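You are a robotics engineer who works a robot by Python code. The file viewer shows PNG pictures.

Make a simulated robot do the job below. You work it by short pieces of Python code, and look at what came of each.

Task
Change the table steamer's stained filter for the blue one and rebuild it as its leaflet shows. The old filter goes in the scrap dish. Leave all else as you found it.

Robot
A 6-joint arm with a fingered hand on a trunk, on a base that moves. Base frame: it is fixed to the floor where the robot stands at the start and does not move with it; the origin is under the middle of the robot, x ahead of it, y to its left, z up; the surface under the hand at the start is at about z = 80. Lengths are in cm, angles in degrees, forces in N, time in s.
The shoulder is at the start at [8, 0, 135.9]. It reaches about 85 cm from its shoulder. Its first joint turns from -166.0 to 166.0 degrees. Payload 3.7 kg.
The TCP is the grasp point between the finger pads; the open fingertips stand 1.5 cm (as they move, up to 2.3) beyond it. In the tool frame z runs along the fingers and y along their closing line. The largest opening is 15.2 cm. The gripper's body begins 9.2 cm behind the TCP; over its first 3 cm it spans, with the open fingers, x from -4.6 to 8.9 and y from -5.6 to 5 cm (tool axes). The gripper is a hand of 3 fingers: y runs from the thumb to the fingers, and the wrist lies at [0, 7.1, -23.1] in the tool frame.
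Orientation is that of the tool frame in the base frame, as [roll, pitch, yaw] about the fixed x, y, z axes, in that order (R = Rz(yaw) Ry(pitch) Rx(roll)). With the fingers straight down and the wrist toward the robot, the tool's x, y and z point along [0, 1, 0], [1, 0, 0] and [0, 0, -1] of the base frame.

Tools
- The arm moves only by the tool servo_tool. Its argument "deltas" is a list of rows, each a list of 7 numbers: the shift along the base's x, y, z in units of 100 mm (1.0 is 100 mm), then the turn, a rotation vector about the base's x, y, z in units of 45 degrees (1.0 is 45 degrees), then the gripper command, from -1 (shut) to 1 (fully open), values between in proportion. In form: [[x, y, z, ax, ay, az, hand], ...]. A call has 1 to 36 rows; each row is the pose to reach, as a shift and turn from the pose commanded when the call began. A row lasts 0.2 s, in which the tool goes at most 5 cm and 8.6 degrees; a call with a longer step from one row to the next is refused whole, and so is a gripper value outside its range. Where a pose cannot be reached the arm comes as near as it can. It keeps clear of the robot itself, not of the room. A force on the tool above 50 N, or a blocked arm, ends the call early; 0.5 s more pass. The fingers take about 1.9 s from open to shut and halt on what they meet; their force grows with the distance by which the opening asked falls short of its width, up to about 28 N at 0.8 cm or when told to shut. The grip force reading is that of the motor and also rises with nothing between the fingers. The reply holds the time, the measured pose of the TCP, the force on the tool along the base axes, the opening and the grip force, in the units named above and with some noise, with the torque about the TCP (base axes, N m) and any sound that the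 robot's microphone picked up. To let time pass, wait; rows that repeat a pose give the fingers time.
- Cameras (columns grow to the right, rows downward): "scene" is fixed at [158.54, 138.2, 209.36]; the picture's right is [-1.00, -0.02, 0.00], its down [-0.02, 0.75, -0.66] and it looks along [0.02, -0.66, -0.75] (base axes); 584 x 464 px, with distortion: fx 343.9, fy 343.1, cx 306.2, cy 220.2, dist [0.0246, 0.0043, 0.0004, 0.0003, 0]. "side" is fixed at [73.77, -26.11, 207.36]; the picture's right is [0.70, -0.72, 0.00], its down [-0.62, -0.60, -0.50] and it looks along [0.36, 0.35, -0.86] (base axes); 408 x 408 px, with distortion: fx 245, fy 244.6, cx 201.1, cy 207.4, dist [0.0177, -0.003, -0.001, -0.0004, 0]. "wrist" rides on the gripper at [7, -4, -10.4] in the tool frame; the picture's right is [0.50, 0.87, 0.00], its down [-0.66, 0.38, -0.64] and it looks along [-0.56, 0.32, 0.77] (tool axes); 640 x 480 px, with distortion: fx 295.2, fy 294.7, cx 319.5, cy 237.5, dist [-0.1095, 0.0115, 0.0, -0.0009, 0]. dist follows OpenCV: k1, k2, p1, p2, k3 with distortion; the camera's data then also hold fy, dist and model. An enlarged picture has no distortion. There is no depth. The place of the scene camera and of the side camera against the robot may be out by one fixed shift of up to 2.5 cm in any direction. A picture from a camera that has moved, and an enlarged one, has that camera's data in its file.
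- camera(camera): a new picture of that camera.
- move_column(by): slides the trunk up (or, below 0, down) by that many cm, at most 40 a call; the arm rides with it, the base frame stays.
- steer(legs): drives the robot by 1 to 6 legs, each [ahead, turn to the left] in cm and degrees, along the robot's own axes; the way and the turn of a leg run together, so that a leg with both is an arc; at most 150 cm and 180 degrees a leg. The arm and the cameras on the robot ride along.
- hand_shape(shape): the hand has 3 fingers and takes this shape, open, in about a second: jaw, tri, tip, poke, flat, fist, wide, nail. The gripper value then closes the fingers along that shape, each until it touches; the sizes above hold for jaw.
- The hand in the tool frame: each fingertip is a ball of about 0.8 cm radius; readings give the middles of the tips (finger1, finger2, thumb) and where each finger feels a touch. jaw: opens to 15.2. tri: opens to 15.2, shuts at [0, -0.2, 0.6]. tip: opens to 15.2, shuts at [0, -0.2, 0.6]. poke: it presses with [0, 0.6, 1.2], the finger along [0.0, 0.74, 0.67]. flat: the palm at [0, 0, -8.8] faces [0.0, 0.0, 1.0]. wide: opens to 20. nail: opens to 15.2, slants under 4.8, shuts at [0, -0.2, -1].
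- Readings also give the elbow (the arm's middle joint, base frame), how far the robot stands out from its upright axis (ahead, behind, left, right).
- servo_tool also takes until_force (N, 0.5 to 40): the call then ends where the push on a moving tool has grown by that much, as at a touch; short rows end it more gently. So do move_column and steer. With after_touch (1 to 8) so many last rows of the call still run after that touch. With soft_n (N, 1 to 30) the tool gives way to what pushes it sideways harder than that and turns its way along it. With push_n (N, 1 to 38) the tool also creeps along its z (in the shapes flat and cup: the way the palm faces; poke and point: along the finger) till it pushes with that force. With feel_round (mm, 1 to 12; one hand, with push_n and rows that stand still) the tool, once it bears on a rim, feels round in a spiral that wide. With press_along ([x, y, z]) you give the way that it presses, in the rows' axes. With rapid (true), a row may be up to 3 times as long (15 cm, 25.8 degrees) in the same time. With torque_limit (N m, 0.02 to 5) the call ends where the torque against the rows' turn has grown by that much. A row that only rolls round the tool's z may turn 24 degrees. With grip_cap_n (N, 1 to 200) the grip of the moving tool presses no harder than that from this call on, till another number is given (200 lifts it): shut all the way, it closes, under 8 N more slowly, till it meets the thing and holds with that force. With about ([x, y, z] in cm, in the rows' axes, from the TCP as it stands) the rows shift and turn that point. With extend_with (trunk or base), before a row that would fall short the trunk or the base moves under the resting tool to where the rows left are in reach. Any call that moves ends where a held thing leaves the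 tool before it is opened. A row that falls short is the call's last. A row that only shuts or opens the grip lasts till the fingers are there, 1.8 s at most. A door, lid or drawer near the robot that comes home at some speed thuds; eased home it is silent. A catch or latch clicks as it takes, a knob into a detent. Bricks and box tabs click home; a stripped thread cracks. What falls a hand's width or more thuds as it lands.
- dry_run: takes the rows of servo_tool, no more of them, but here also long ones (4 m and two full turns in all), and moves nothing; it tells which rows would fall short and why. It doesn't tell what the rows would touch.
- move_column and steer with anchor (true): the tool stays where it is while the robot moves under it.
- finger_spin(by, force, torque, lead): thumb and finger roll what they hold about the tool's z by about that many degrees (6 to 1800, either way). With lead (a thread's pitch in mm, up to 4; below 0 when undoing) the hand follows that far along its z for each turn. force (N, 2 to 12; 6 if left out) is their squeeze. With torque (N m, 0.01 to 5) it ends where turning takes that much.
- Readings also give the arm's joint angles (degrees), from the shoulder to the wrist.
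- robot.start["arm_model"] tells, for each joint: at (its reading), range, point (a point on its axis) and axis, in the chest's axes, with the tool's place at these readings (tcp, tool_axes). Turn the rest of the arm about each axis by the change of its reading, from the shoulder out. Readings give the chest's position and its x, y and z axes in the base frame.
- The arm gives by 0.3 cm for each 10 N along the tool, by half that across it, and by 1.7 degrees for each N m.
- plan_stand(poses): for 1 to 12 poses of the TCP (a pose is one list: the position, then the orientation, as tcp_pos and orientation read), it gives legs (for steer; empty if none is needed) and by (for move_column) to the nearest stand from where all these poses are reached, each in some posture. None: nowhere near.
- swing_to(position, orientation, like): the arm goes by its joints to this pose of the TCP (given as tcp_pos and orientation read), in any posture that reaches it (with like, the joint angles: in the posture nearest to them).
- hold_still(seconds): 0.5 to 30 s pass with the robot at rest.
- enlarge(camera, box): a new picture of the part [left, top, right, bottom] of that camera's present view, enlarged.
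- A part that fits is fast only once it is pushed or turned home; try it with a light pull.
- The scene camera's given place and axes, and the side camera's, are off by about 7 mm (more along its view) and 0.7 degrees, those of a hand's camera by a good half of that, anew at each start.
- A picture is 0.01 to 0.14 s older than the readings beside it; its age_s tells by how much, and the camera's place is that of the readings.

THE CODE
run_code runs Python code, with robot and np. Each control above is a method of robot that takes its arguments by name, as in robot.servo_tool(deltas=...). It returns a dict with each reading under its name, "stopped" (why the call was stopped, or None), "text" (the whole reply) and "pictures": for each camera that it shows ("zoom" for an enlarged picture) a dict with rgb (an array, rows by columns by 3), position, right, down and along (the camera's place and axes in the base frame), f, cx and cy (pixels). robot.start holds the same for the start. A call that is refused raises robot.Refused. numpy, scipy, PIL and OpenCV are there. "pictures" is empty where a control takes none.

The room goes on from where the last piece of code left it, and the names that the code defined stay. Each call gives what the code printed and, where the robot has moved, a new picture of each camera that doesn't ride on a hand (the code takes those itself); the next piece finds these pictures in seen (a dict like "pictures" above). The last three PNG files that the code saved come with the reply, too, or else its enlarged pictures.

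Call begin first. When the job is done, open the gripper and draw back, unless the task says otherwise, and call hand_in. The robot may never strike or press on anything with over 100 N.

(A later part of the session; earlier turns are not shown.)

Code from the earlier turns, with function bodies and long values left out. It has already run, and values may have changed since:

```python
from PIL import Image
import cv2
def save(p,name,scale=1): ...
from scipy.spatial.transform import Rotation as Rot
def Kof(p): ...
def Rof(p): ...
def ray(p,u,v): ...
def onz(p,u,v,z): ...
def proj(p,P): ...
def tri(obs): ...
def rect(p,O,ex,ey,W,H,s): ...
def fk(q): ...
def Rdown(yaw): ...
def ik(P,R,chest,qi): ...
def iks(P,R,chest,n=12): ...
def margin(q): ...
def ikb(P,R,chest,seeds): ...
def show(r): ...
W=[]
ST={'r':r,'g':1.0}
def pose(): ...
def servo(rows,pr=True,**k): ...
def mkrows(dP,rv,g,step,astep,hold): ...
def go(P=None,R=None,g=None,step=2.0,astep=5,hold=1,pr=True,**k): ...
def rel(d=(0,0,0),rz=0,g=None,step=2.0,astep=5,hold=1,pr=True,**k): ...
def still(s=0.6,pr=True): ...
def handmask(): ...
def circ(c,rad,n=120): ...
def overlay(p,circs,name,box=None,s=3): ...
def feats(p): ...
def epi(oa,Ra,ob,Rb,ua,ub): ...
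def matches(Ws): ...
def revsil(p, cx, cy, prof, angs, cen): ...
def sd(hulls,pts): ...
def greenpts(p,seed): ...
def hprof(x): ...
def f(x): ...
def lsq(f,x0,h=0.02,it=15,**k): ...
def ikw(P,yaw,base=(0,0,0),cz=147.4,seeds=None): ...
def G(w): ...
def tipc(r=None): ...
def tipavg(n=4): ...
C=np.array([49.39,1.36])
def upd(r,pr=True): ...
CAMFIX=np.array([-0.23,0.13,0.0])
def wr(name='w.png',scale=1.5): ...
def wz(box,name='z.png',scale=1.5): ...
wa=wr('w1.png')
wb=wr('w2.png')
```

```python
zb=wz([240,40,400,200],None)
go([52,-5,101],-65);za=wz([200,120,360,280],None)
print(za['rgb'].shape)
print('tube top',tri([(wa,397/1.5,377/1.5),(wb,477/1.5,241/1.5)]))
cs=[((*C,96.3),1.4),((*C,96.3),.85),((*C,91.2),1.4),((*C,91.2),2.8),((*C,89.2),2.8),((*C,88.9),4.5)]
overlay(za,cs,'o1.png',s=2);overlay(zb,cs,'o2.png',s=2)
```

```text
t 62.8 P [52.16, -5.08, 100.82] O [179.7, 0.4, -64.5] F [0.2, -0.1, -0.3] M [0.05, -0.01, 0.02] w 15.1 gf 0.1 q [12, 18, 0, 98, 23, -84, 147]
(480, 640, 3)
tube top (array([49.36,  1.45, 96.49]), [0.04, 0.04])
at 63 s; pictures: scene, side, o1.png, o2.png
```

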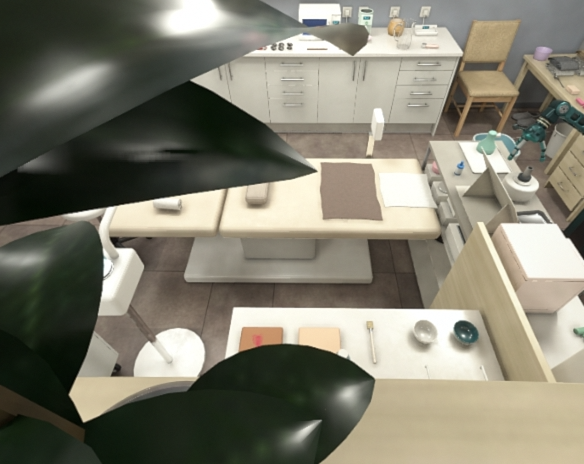

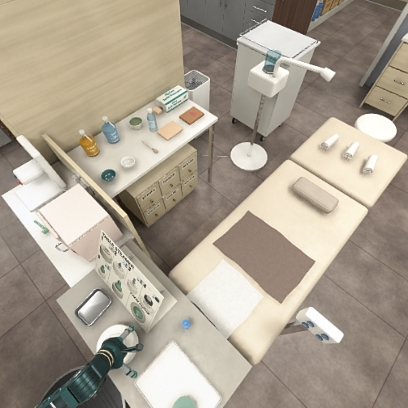

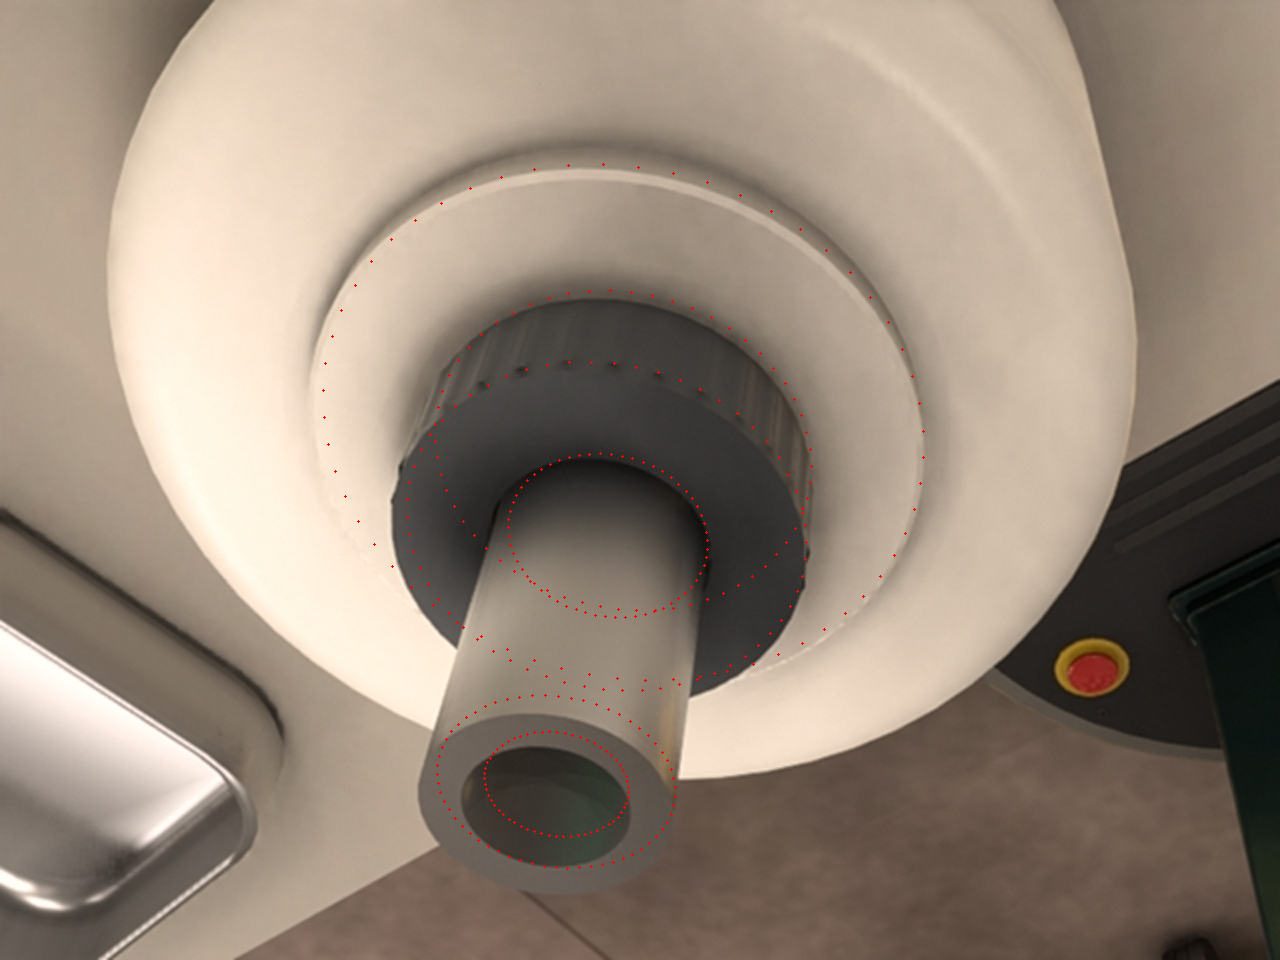

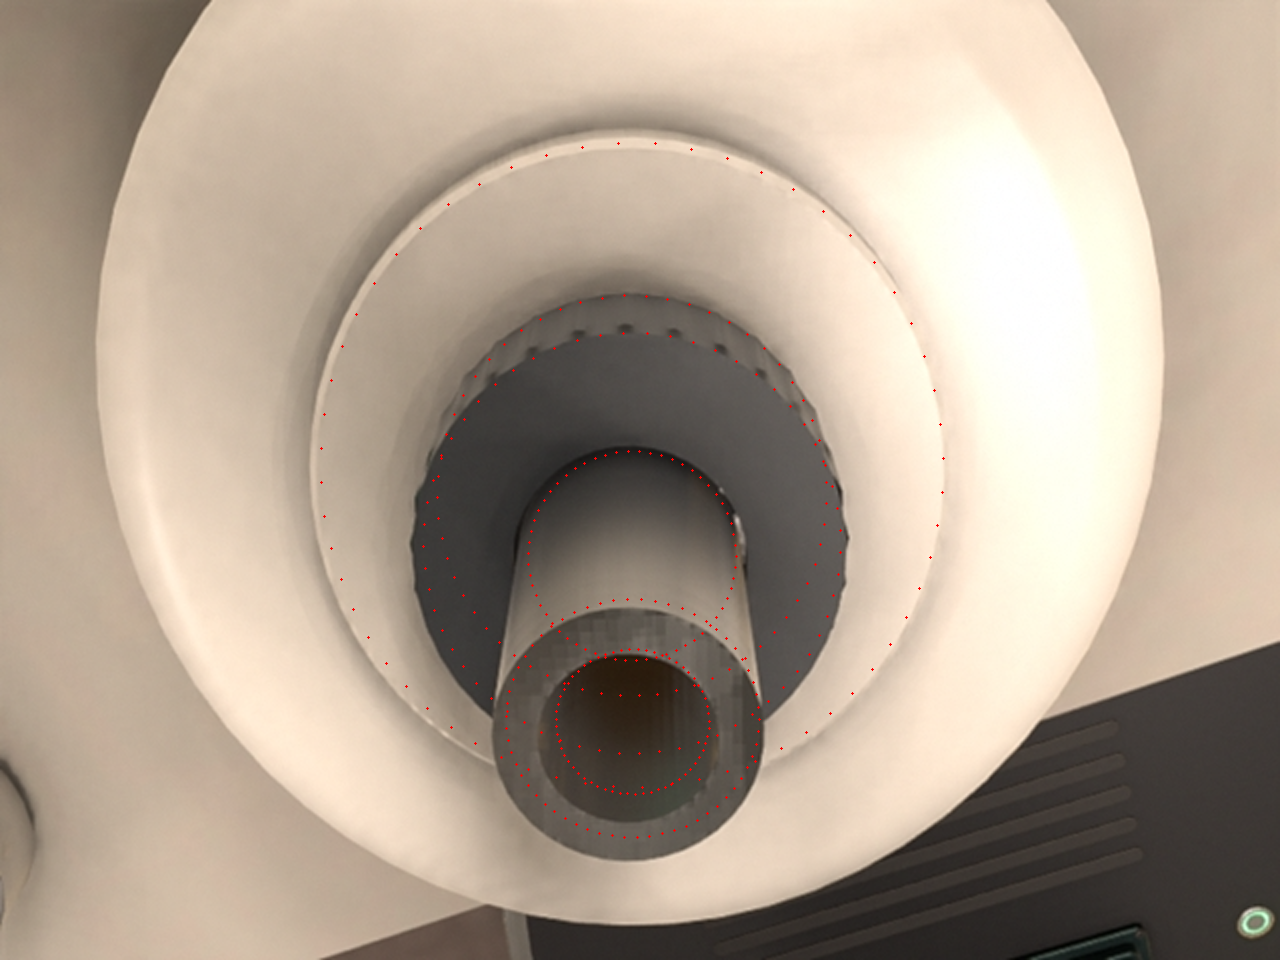

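```python
C=np.array([49.38,1.41])
def goc(P,yaw,tol=0.06,**k):
    go(P,yaw,pr=False,**k)
    for i in range(3):
        if ST['r']['stopped']: break
        still(.5,pr=False);a,Ra=pose();still(.5,pr=False);b,_=pose();e=np.array(P)-(a+b)/2
        rv=np.degrees(Rot.from_matrix((Rdown(yaw) if np.isscalar(yaw) else yaw)@Ra.T).as_rotvec())
        if np.linalg.norm(e)<tol*1.5 and np.linalg.norm(rv)<0.35: break
        servo(mkrows(e,rv,ST['g'],1,5,1),pr=False)
    upd(ST['r'])
go([*C,101],-65,g=G(8.5),hold=4)
goc([*C,93],-65)
go([*C,91.0],-65,step=.3,until_force=3)
rel(g=-1,grip_cap_n=6,hold=2);o=tipavg();wr()
```

```text
t 64.6 P [49.2, 1.38, 101.03] O [-179.7, 0.0, -65.0] F [-0.14, 0.01, -0.38] M [0.03, -0.01, -0.04] w 7.76 gf 0.0 q [3, 12, 0, 108, 18, -83, 156]
t 70.6 P [49.36, 1.27, 93.14] O [-180.0, 0.1, -65.0] F [0.1, 0.2, -0.4] M [-0.01, -0.01, 0.02] w 8.41 gf 0.1 q [3, 9, 0, 94, 19, -67, 151]
t 72.6 P [49.47, 1.46, 90.91] O [-180.0, 0.1, -64.9] F [0.1, 0.1, -0.3] M [-0.03, -0.01, 0.02] w 8.41 gf 0.0 q [3, 9, 0, 89, 20, -63, 149]
t 74.8 P [49.51, 1.47, 90.89] O [-179.9, 0.1, -65.0] F [0.2, -0.02, 0.04] M [0.02, -0.03, -0.02] w 5.43 gf 6.5 q [3, 9, 0, 89, 20, -63, 149]
tipc tool [0.02 0.05] rad 3.46 world [49.47  1.43 90.89] F [1.46 0.15 0.11]
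at 77 s; pictures: scene, side, w.png
```

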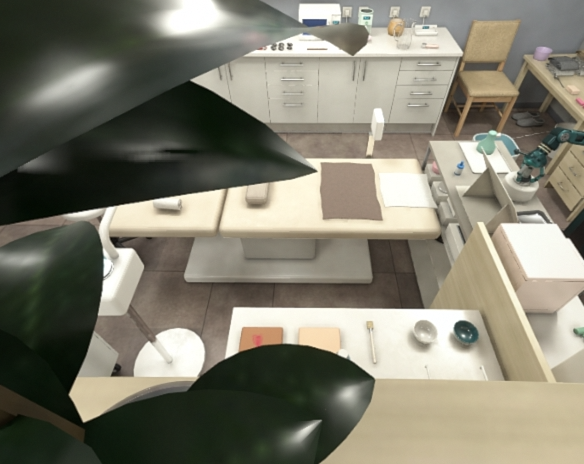

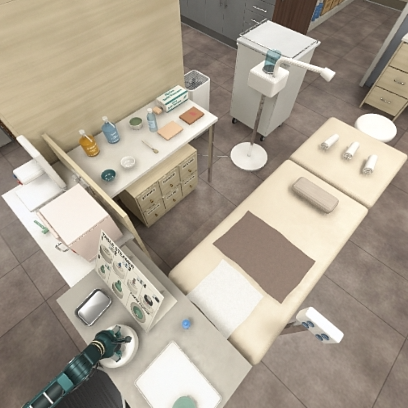

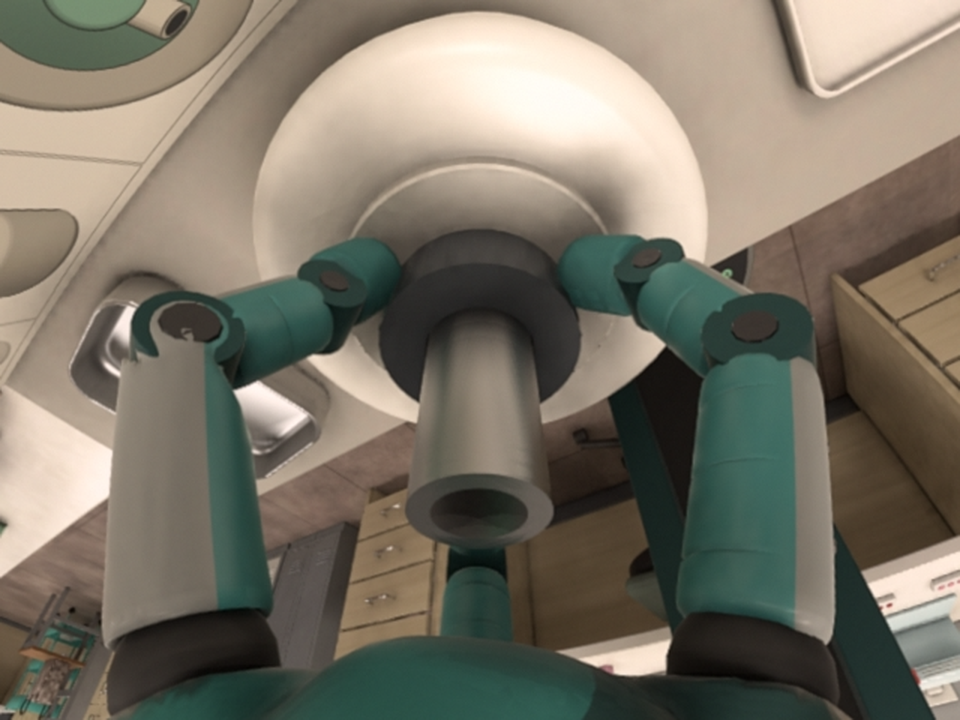

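```python
rel([-0.06,-0.03,0],g=-1,grip_cap_n=15,hold=2)
RING0=pose();wRing0=W[-1]
rel([0,0,0.8],step=0.1,until_force=6);still();wr()
```

```text
t 77.9 P [49.5, 1.46, 90.86] O [-179.9, 0.1, -65.0] F [1.75, 0.34, -0.18] M [0.02, -0.07, 0.01] w 5.35 gf 14.9 q [3, 9, 0, 89, 20, -63, 149]
t 79.5 P [49.49, 1.46, 90.88] O [-179.9, 0.1, -65.0] F [2.9, -1.1, -1.2] M [0.01, -0.09, 0.0] w 5.35 gf 15.0 q [3, 9, 0, 90, 20, -63, 149]
   | stopped in row 5: the force on the tool changed by as much as was asked; the commanded pose now lies on the row's line, as far along as the tool got
t 80.0 P [49.49, 1.46, 90.88] O [-179.9, 0.1, -65.0] F [3.2, 0.0, -1.73] M [0.0, -0.04, -0.03] w 5.35 gf 14.4 q [3, 9, 0, 90, 20, -63, 149]
at 80 s; pictures: scene, side, w.png
```

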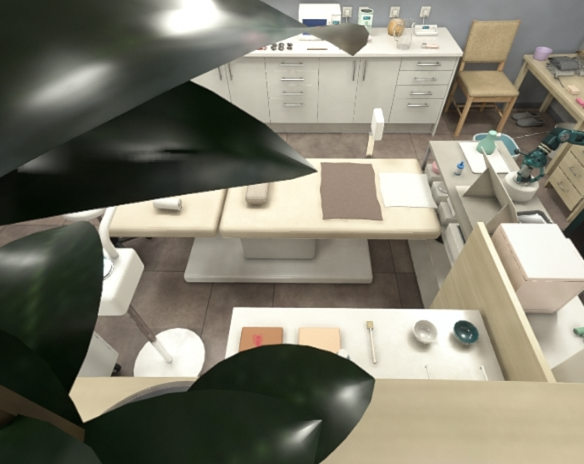

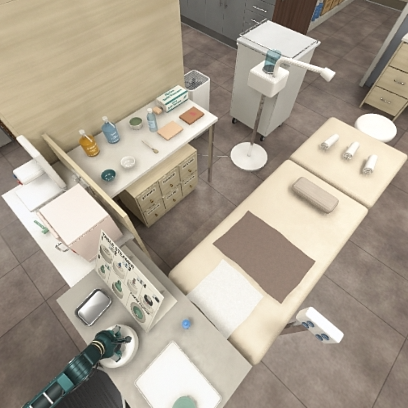

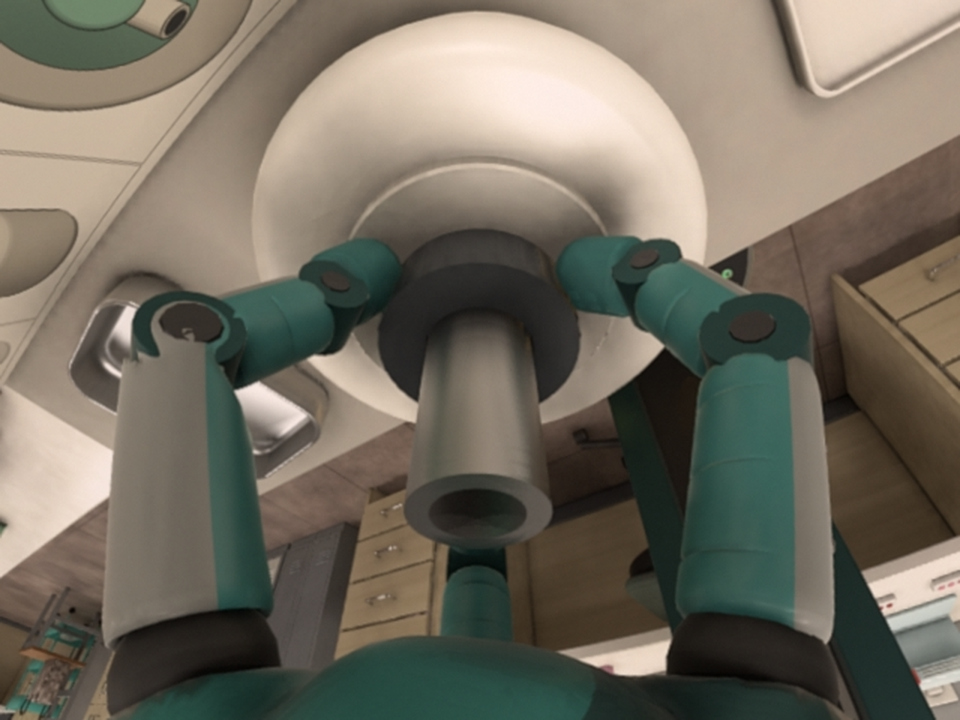

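```python
rel([0.07,0.0,-0.03],g=-1,grip_cap_n=22,hold=2)
z0=wz([230,90,410,225],'z0.png')
for i in range(5):
    rel(rz=4,astep=2,hold=2,torque_limit=0.4)
    if ST['r']['stopped']: break
z1=wz([230,90,410,225],'z1.png')
```

```text
t 81.9 P [49.51, 1.45, 90.88] O [-180.0, 0.1, -65.0] F [0.72, -0.19, -0.41] M [0.03, -0.07, 0.0] w 5.3 gf 22.1 q [3, 9, 0, 89, 20, -63, 149]
t 83.2 P [49.52, 1.45, 90.89] O [179.9, -0.3, -61.3] F [-0.55, -0.07, -2.52] M [0.07, -0.03, -0.02] w 5.31 gf 22.0 q [3, 9, 0, 89, 22, -64, 145]
t 84.5 P [49.51, 1.46, 90.9] O [-179.9, -0.1, -56.9] F [-0.87, -0.2, -2.85] M [0.03, -0.02, -0.01] w 5.31 gf 22.5 q [4, 10, 0, 88, 25, -66, 139]
t 85.8 P [49.51, 1.46, 90.9] O [-179.9, 0.0, -53.5] F [-1.36, -0.41, -2.92] M [0.0, -0.03, -0.04] w 5.31 gf 22.2 q [4, 10, 0, 88, 27, -68, 135]
t 87.1 P [49.5, 1.47, 90.9] O [-179.9, -0.2, -49.0] F [0.21, -0.02, -3.09] M [0.04, 0.01, -0.03] w 5.31 gf 22.6 q [5, 10, 0, 87, 29, -70, 131]
t 88.4 P [49.51, 1.47, 90.91] O [-179.9, 0.0, -45.3] F [-0.54, 0.31, -2.75] M [0.03, -0.01, -0.02] w 5.31 gf 22.2 q [6, 11, 0, 86, 32, -72, 126]
at 88 s; pictures: scene, side, z0.png, z1.png
```

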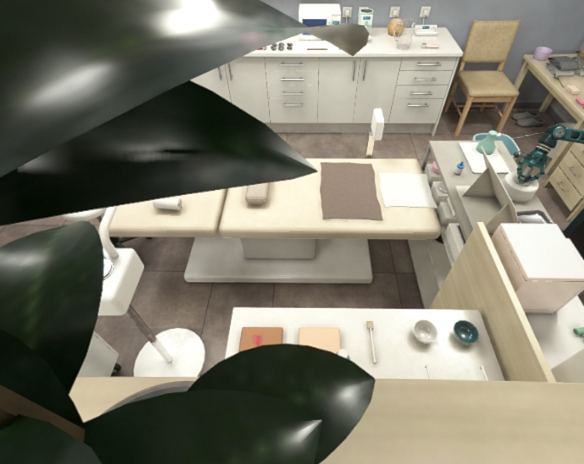

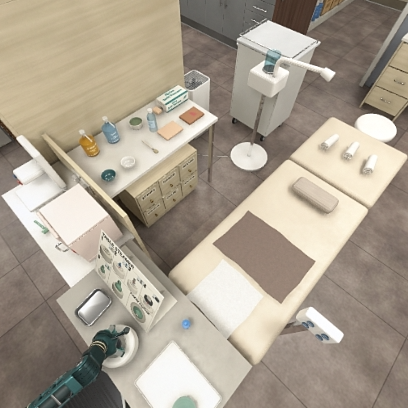

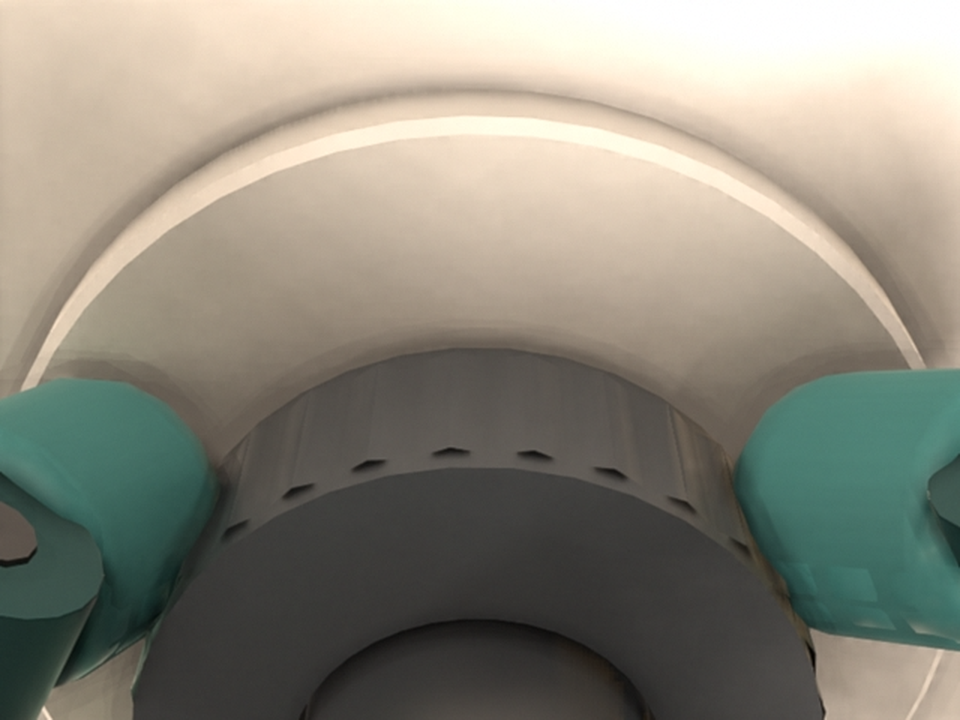

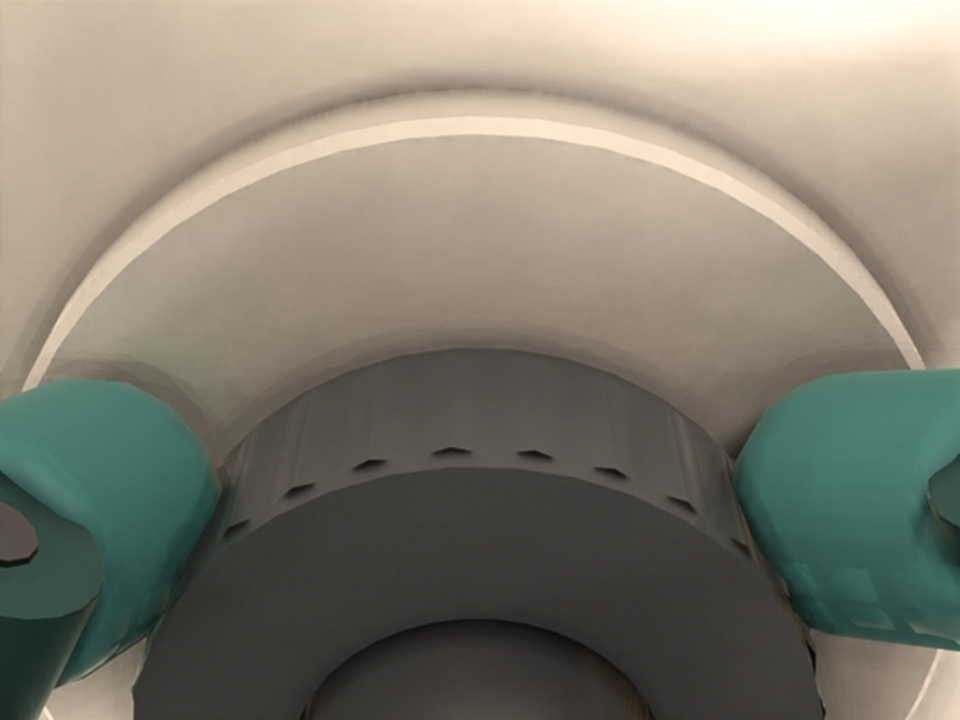

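```python
for i in range(4):
    rel(rz=10,astep=3,hold=3,torque_limit=0.3)
    if ST['r']['stopped']: break
z2=wz([230,90,410,225],None)
def gr(p): return cv2.cvtColor(p['rgb'],cv2.COLOR_RGB2GRAY).astype(float)
a,b,c=gr(z0),gr(z1),gr(z2)
im=np.dstack([a,c,c]).clip(0,255).astype(np.uint8);Image.fromarray(im).resize((1280,960),Image.BICUBIC).save('d.png')
wr()
```

```text
t 90.3 P [49.5, 1.48, 90.92] O [180.0, -0.1, -35.2] F [-1.51, -0.06, -2.85] M [0.09, -0.01, -0.02] w 5.31 gf 21.9 q [6, 13, 0, 84, 35, -77, 117]
t 92.2 P [49.49, 1.48, 90.93] O [-179.8, 0.0, -25.2] F [-1.28, 0.1, -3.05] M [0.05, -0.05, -0.03] w 5.31 gf 22.0 q [7, 15, 0, 80, 38, -83, 107]
t 94.1 P [49.48, 1.49, 90.93] O [-180.0, 0.0, -15.3] F [-0.97, 0.23, -2.23] M [0.04, 0.03, -0.01] w 5.29 gf 21.9 q [8, 17, 0, 77, 40, -89, 99]
t 96.0 P [49.46, 1.5, 90.95] O [179.9, -0.3, -5.2] F [-1.06, 0.08, -2.29] M [0.1, 0.0, -0.04] w 5.22 gf 21.9 q [8, 20, 0, 74, 40, -94, 90]
at 96 s; pictures: scene, side, d.png, w.png
```

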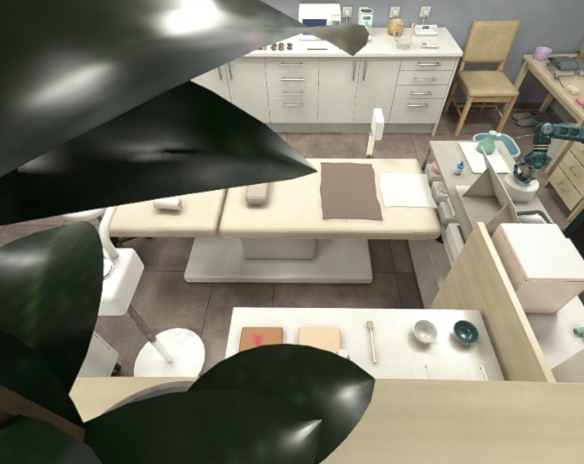

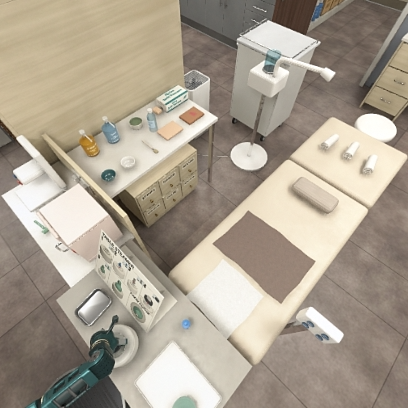

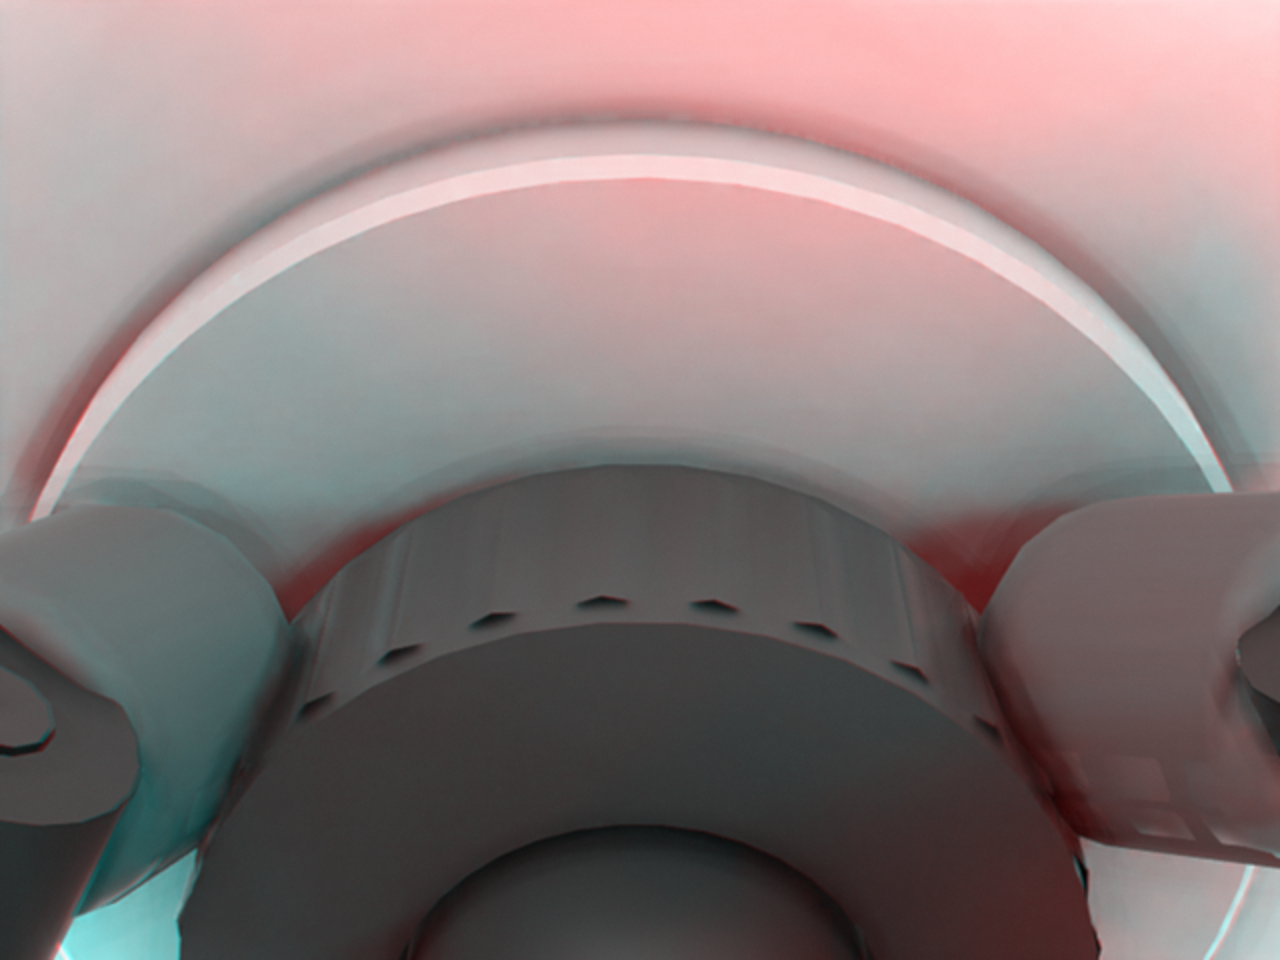

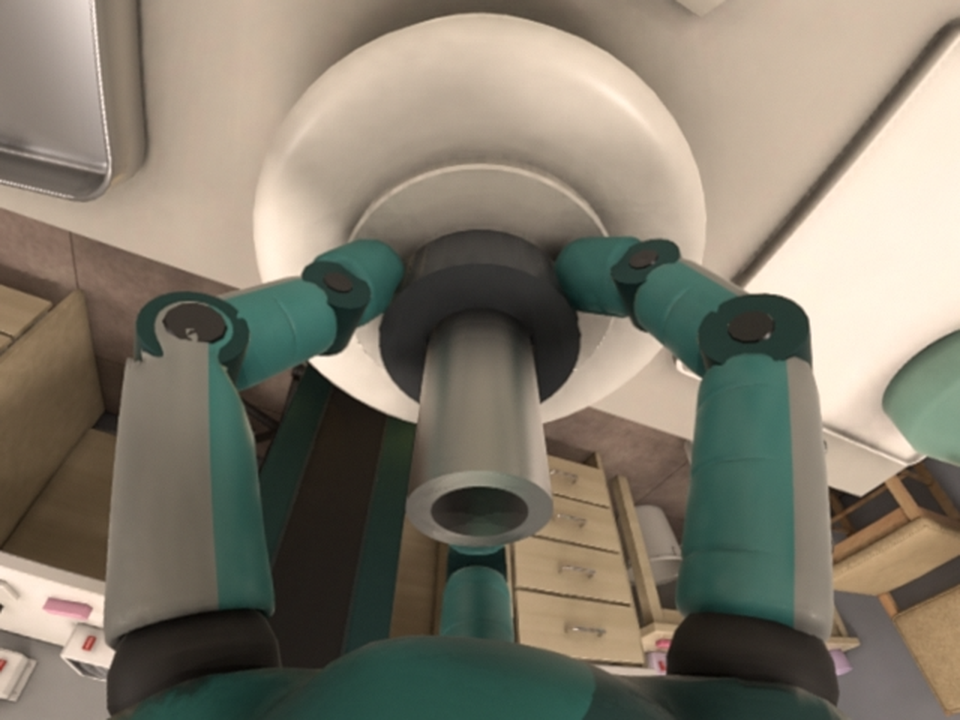

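```python
def edges(p):
    g=gr(p);col=g[:,300:340].mean(1);d=np.gradient(cv2.GaussianBlur(col[:,None],(1,7),1.2)[:,0]);return d
BOX=[240,150,400,380]
def meas():
    p=wz(BOX,None);d=np.abs(edges(p));pk=[i for i in range(3,len(d)-3) if d[i]>1.2 and d[i]==d[i-3:i+4].max()]
    print('  edges',[round(i+0.5*(d[i-1]-d[i+1])/(d[i-1]-2*d[i]+d[i+1]),1) for i in pk]);return p
m0=meas();save(m0,'z0.png',1.5)
rel(rz=-25,astep=3,hold=3,torque_limit=0.15);meas()
rel(rz=-25,astep=3,hold=3,torque_limit=0.15);m1=meas();save(m1,'z1.png',1.5)
```

```text
edges [np.float64(7.5), np.float64(46.7), np.float64(54.7), np.float64(114.9), np.float64(120.4), np.float64(126.2), np.float64(162.5), np.float64(336.2), np.float64(358.1), np.float64(371.6), np.float64(376.6), np.float64(427.4), np.float64(443.2), np.float64(454.3), np.float64(471.9)]
t 98.9 P [49.5, 1.49, 90.94] O [179.9, -0.2, -30.0] F [-1.27, 0.08, -3.13] M [0.12, -0.02, 0.02] w 5.24 gf 21.6 q [7, 14, 0, 82, 37, -80, 112]
  edges [np.float64(3.1), np.float64(7.1), np.float64(47.0), np.float64(54.9), np.float64(115.0), np.float64(120.0), np.float64(125.9), np.float64(133.0), np.float64(162.3), np.float64(338.0), np.float64(359.8), np.float64(373.2), np.float64(428.7), np.float64(443.9), np.float64(453.9), np.float64(471.8)]
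t 101.8 P [49.49, 1.36, 91.09] O [-179.9, 0.0, -54.9] F [-0.88, -0.5, -2.94] M [0.03, -0.05, 0.02] w 5.24 gf 21.8 q [4, 10, 0, 88, 26, -67, 137]
  edges [np.float64(7.1), np.float64(46.7), np.float64(54.6), np.float64(114.8), np.float64(119.7), np.float64(125.8), np.float64(132.7), np.float64(158.2), np.float64(165.0), np.float64(338.7), np.float64(360.0), np.float64(373.8), np.float64(378.8), np.float64(429.9), np.float64(450.3), np.float64(471.8)]
at 102 s; pictures: scene, side, z0.png, z1.png
```

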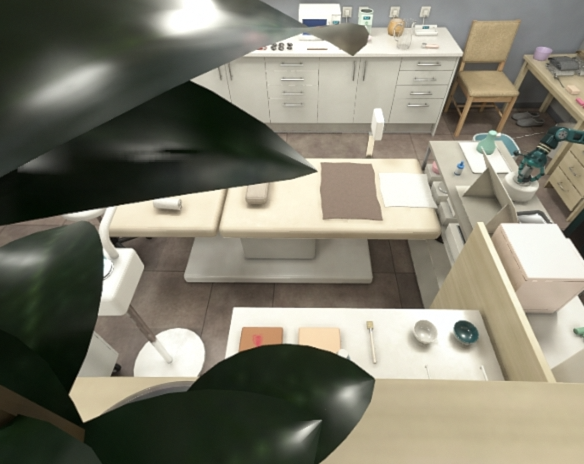

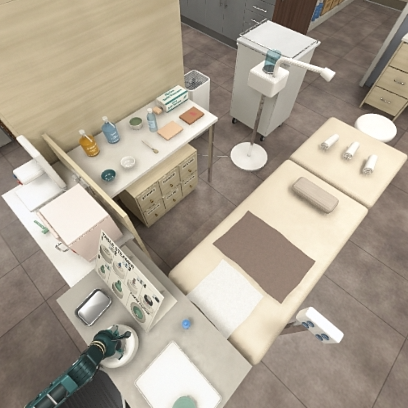

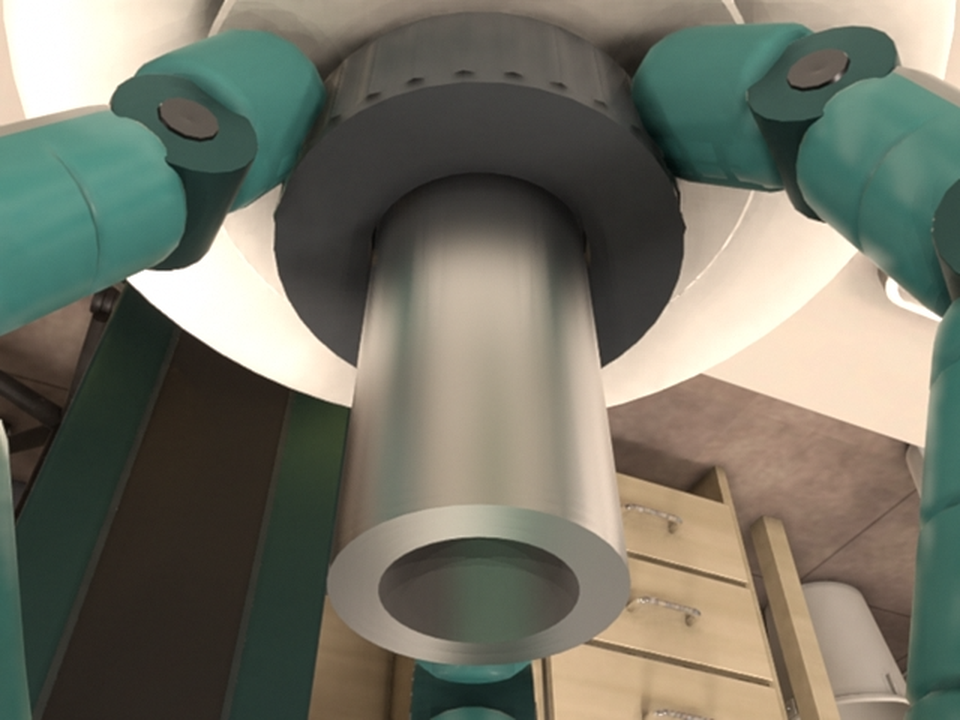

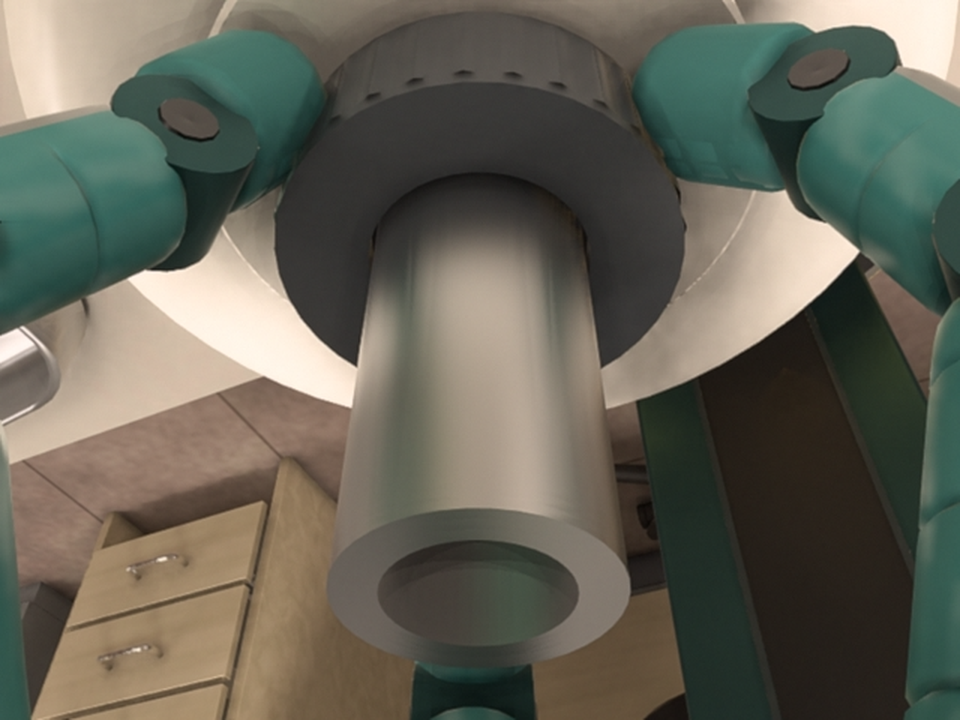

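```python
TOT=10
rel([0.03,0,0.04],rz=50,astep=5,hold=3,torque_limit=0.3);TOT+=50
def unstroke():
    global TOT
    rel(g=G(7.0),hold=2,pr=False)
    rel([0,0,-0.10],rz=-70,astep=8,hold=1,pr=False)
    rel(g=-1,grip_cap_n=6,hold=1,pr=False);rel(g=-1,grip_cap_n=15,hold=1,pr=False)
    rel([0,0,0.10],hold=3,pr=False);f0=ST['r'].get('mean force')
    rel([0,0,0.055],rz=70,astep=5,hold=4,torque_limit=0.3);TOT+=70
    print('TOT',TOT,'f0',f0)
for i in range(3):
    unstroke()
    if ST['r']['stopped'] or ST['r']['mean force'][2]>-0.8: break
m=meas();save(m,'z0.png',1.5)
```

```text
t 104.9 P [49.44, 1.39, 91.14] O [-179.7, -0.1, -5.2] F [-2.85, -0.35, -2.83] M [0.04, -0.02, -0.04] w 5.2 gf 21.5 q [8, 20, 0, 74, 40, -94, 90]
t 117.4 P [49.51, 1.39, 90.9] O [179.9, -0.2, -5.1] F [-1.62, 0.23, -3.23] M [-0.01, -0.02, 0.01] w 5.25 gf 14.4 q [8, 20, 0, 74, 40, -94, 90]
TOT 130 f0 [-0.36, -0.47, -0.16]
t 129.4 P [49.48, 1.41, 91.11] O [179.9, 0.0, -4.9] F [-3.5, 0.29, -4.42] M [0.04, 0.01, -0.02] w 5.21 gf 14.9 q [8, 20, 0, 74, 40, -94, 90]
TOT 200 f0 [-0.16, -0.4, -0.28]
t 142.1 P [49.42, 1.51, 91.1] O [-180.0, -0.2, -5.0] F [-0.76, 2.78, -0.16] M [0.06, 0.0, -0.02] w 5.22 gf 15.1 q [8, 20, 0, 74, 40, -94, 90]
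TOT 270 f0 [1.24, -0.11, -0.12]
  edges [np.float64(8.8), np.float64(47.9), np.float64(56.1), np.float64(116.2), np.float64(127.4), np.float64(165.3), np.float64(170.5), np.float64(329.0), np.float64(351.0), np.float64(364.6), np.float64(369.6), np.float64(420.6), np.float64(452.3), np.float64(470.6)]
at 142 s; pictures: scene, side, z0.png
```

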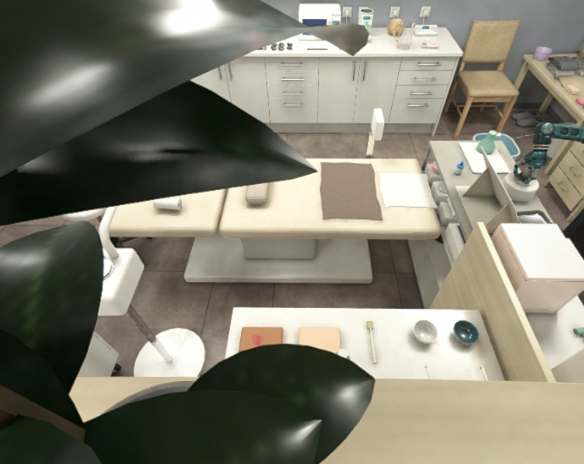

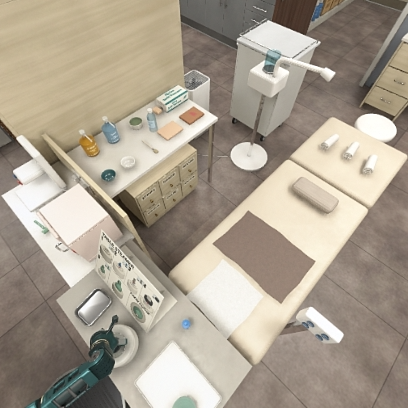

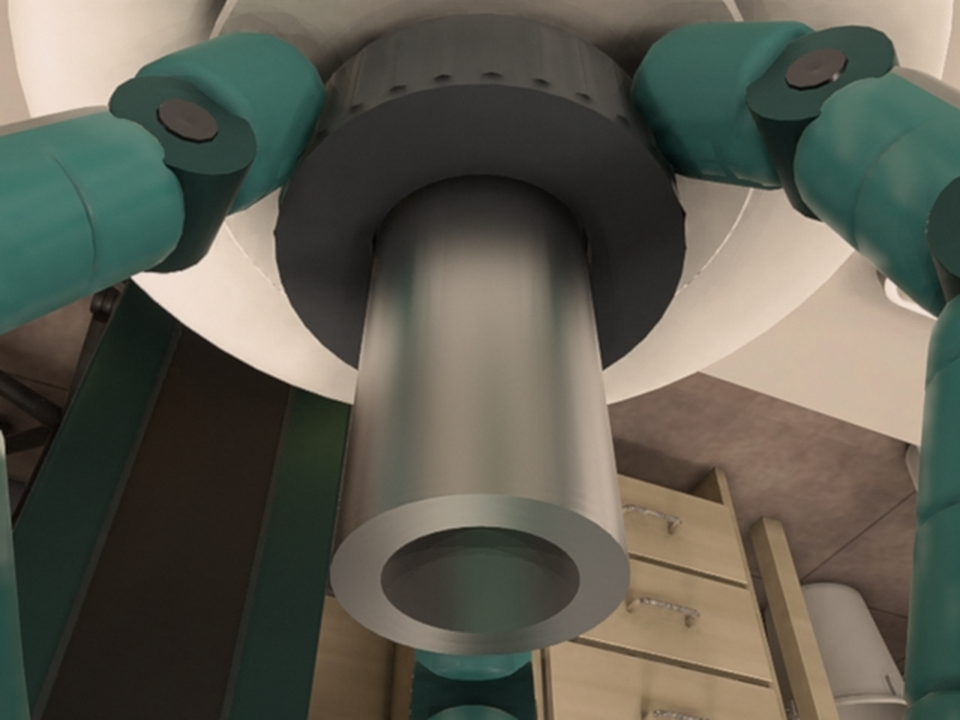

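```python
rel([0,0,0.6],step=0.1,until_force=4);still();m=meas();save(m,'z0.png',1.5)
```

```text
t 143.3 P [49.43, 1.52, 91.09] O [179.9, -0.2, -5.2] F [-0.8, 0.4, -0.1] M [-0.01, 0.02, -0.01] w 5.22 gf 14.8 q [8, 20, 0, 74, 40, -94, 90]
   | stopped in row 4: the force on the tool changed by as much as was asked; the commanded pose now lies on the row's line, as far along as the tool got
t 143.9 P [49.42, 1.51, 91.1] O [179.9, -0.2, -5.2] F [-0.49, 1.71, -0.35] M [0.0, 0.03, -0.04] w 5.22 gf 14.7 q [8, 20, 0, 74, 40, -94, 90]
  edges [np.float64(8.8), np.float64(47.8), np.float64(56.1), np.float64(116.2), np.float64(126.9), np.float64(167.1), np.float64(329.0), np.float64(351.0), np.float64(364.5), np.float64(369.6), np.float64(420.6), np.float64(452.4), np.float64(470.6)]
at 144 s; pictures: scene, side, z0.png
```

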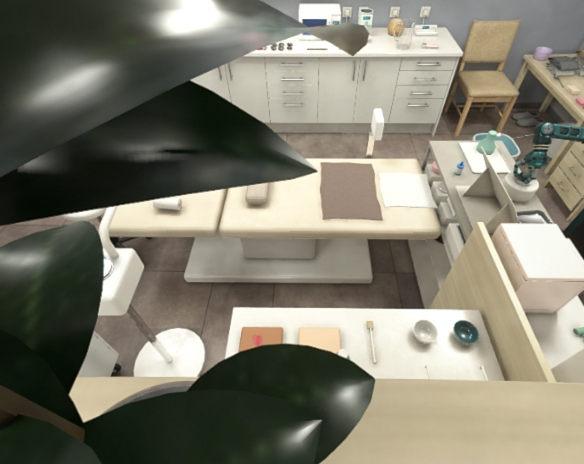

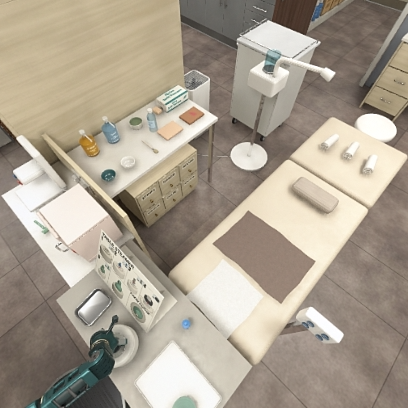

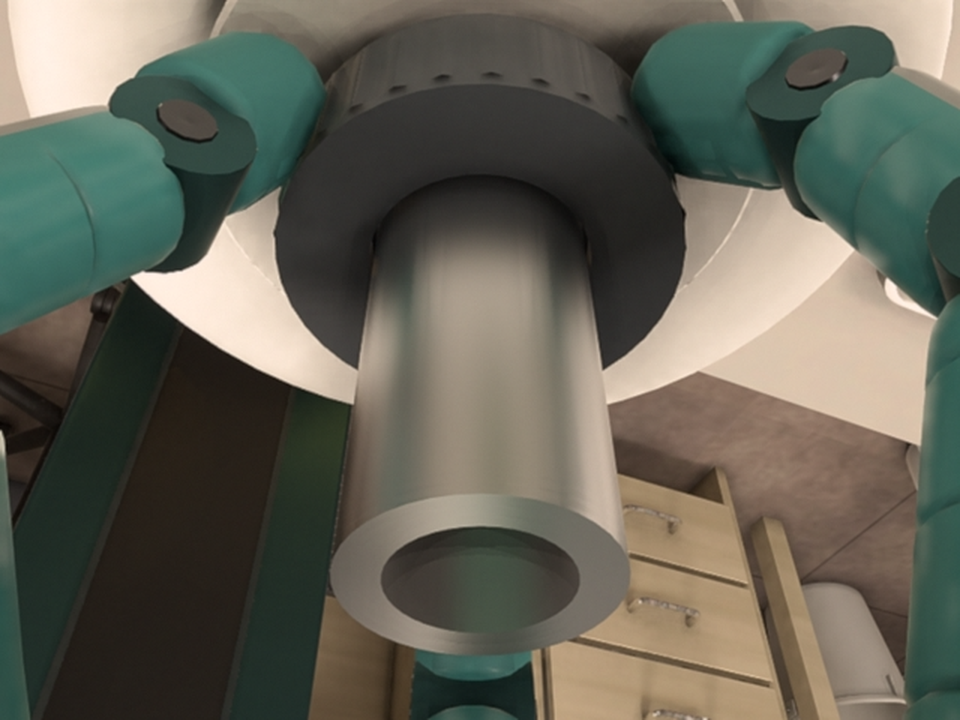

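```python
def meas(pr=True):
    p=wz(BOX,None);d=np.abs(edges(p));pk=[i for i in range(3,len(d)-3) if d[i]>1.2 and d[i]==d[i-3:i+4].max()]
    if pr: print('  edges',[float(round(i+0.5*(d[i-1]-d[i+1])/(d[i-1]-2*d[i]+d[i+1]),1)) for i in pk])
    return p
def unstroke():
    global TOT
    rel(g=G(7.0),hold=2,pr=False)
    rel([0,0,-0.02],rz=-70,astep=8,hold=1,pr=False)
    rel(g=-1,grip_cap_n=6,hold=1,pr=False);rel(g=-1,grip_cap_n=15,hold=1,pr=False)
    rel([0,0,0.06],rz=70,astep=5,hold=4,torque_limit=0.3);TOT+=70
    if ST['r']['stopped']: return 'stop'
    r=rel([0,0,0.6],step=0.1,until_force=4,pr=False)
    print('TOT',TOT,r['tcp_pos']);meas()
    return None if r['stopped'] else 'free'
for i in range(4):
    res=unstroke()
    if res: break
print(res);wr()
```

```text
t 154.0 P [49.4, 1.58, 91.22] O [-180.0, 0.1, -4.9] F [-2.15, 1.72, 0.0] M [-0.02, 0.02, 0.0] w 5.19 gf 14.8 q [8, 20, 0, 74, 40, -95, 90]
   | stopped in row 4: the force on the tool changed by as much as was asked; the commanded pose now lies on the row's line, as far along as the tool got
TOT 340 [49.4, 1.59, 91.21]
  edges [6.0, 45.8, 53.5, 113.7, 124.9, 165.0, 323.2, 345.1, 358.5, 363.7, 414.5, 428.9, 451.1, 469.6]
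t 165.5 P [49.41, 1.52, 91.28] O [179.9, 0.0, -4.9] F [-0.85, 2.94, -0.18] M [-0.02, 0.01, -0.04] w 5.27 gf 15.5 q [8, 20, 0, 74, 40, -95, 90]
   | stopped in row 4: the force on the tool changed by as much as was asked; the commanded pose now lies on the row's line, as far along as the tool got
TOT 410 [49.42, 1.53, 91.27]
  edges [10.7, 50.7, 58.6, 118.3, 129.3, 166.5, 326.2, 348.0, 361.4, 366.6, 416.4, 452.7, 470.9]
t 176.7 P [49.35, 1.48, 91.27] O [-179.7, -0.2, -5.2] F [-2.8, 1.78, -0.13] M [0.04, 0.01, -0.02] w 5.28 gf 14.6 q [8, 20, 0, 74, 40, -94, 90]
   | stopped in row 4: the force on the tool changed by as much as was asked; the commanded pose now lies on the row's line, as far along as the tool got
TOT 480 [49.35, 1.49, 91.26]
  edges [7.2, 45.9, 54.3, 114.7, 125.3, 132.7, 162.4, 318.5, 340.6, 354.1, 359.1, 410.9, 426.4, 439.8, 451.3, 469.8]
t 187.6 P [49.27, 1.47, 91.32] O [179.8, -0.2, -5.3] F [-3.27, -0.25, 0.01] M [0.0, 0.0, -0.07] w 5.27 gf 14.6 q [8, 20, 0, 75, 40, -95, 91]
   | stopped in row 4: the force on the tool changed by as much as was asked; the commanded pose now lies on the row's line, as far along as the tool got
TOT 550 [49.27, 1.46, 91.31]
  edges [5.3, 44.1, 52.6, 113.1, 124.6, 162.2, 314.8, 336.9, 350.3, 355.5, 407.5, 423.1, 436.6, 450.4, 469.0]
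None
at 189 s; pictures: scene, side, w.png
```

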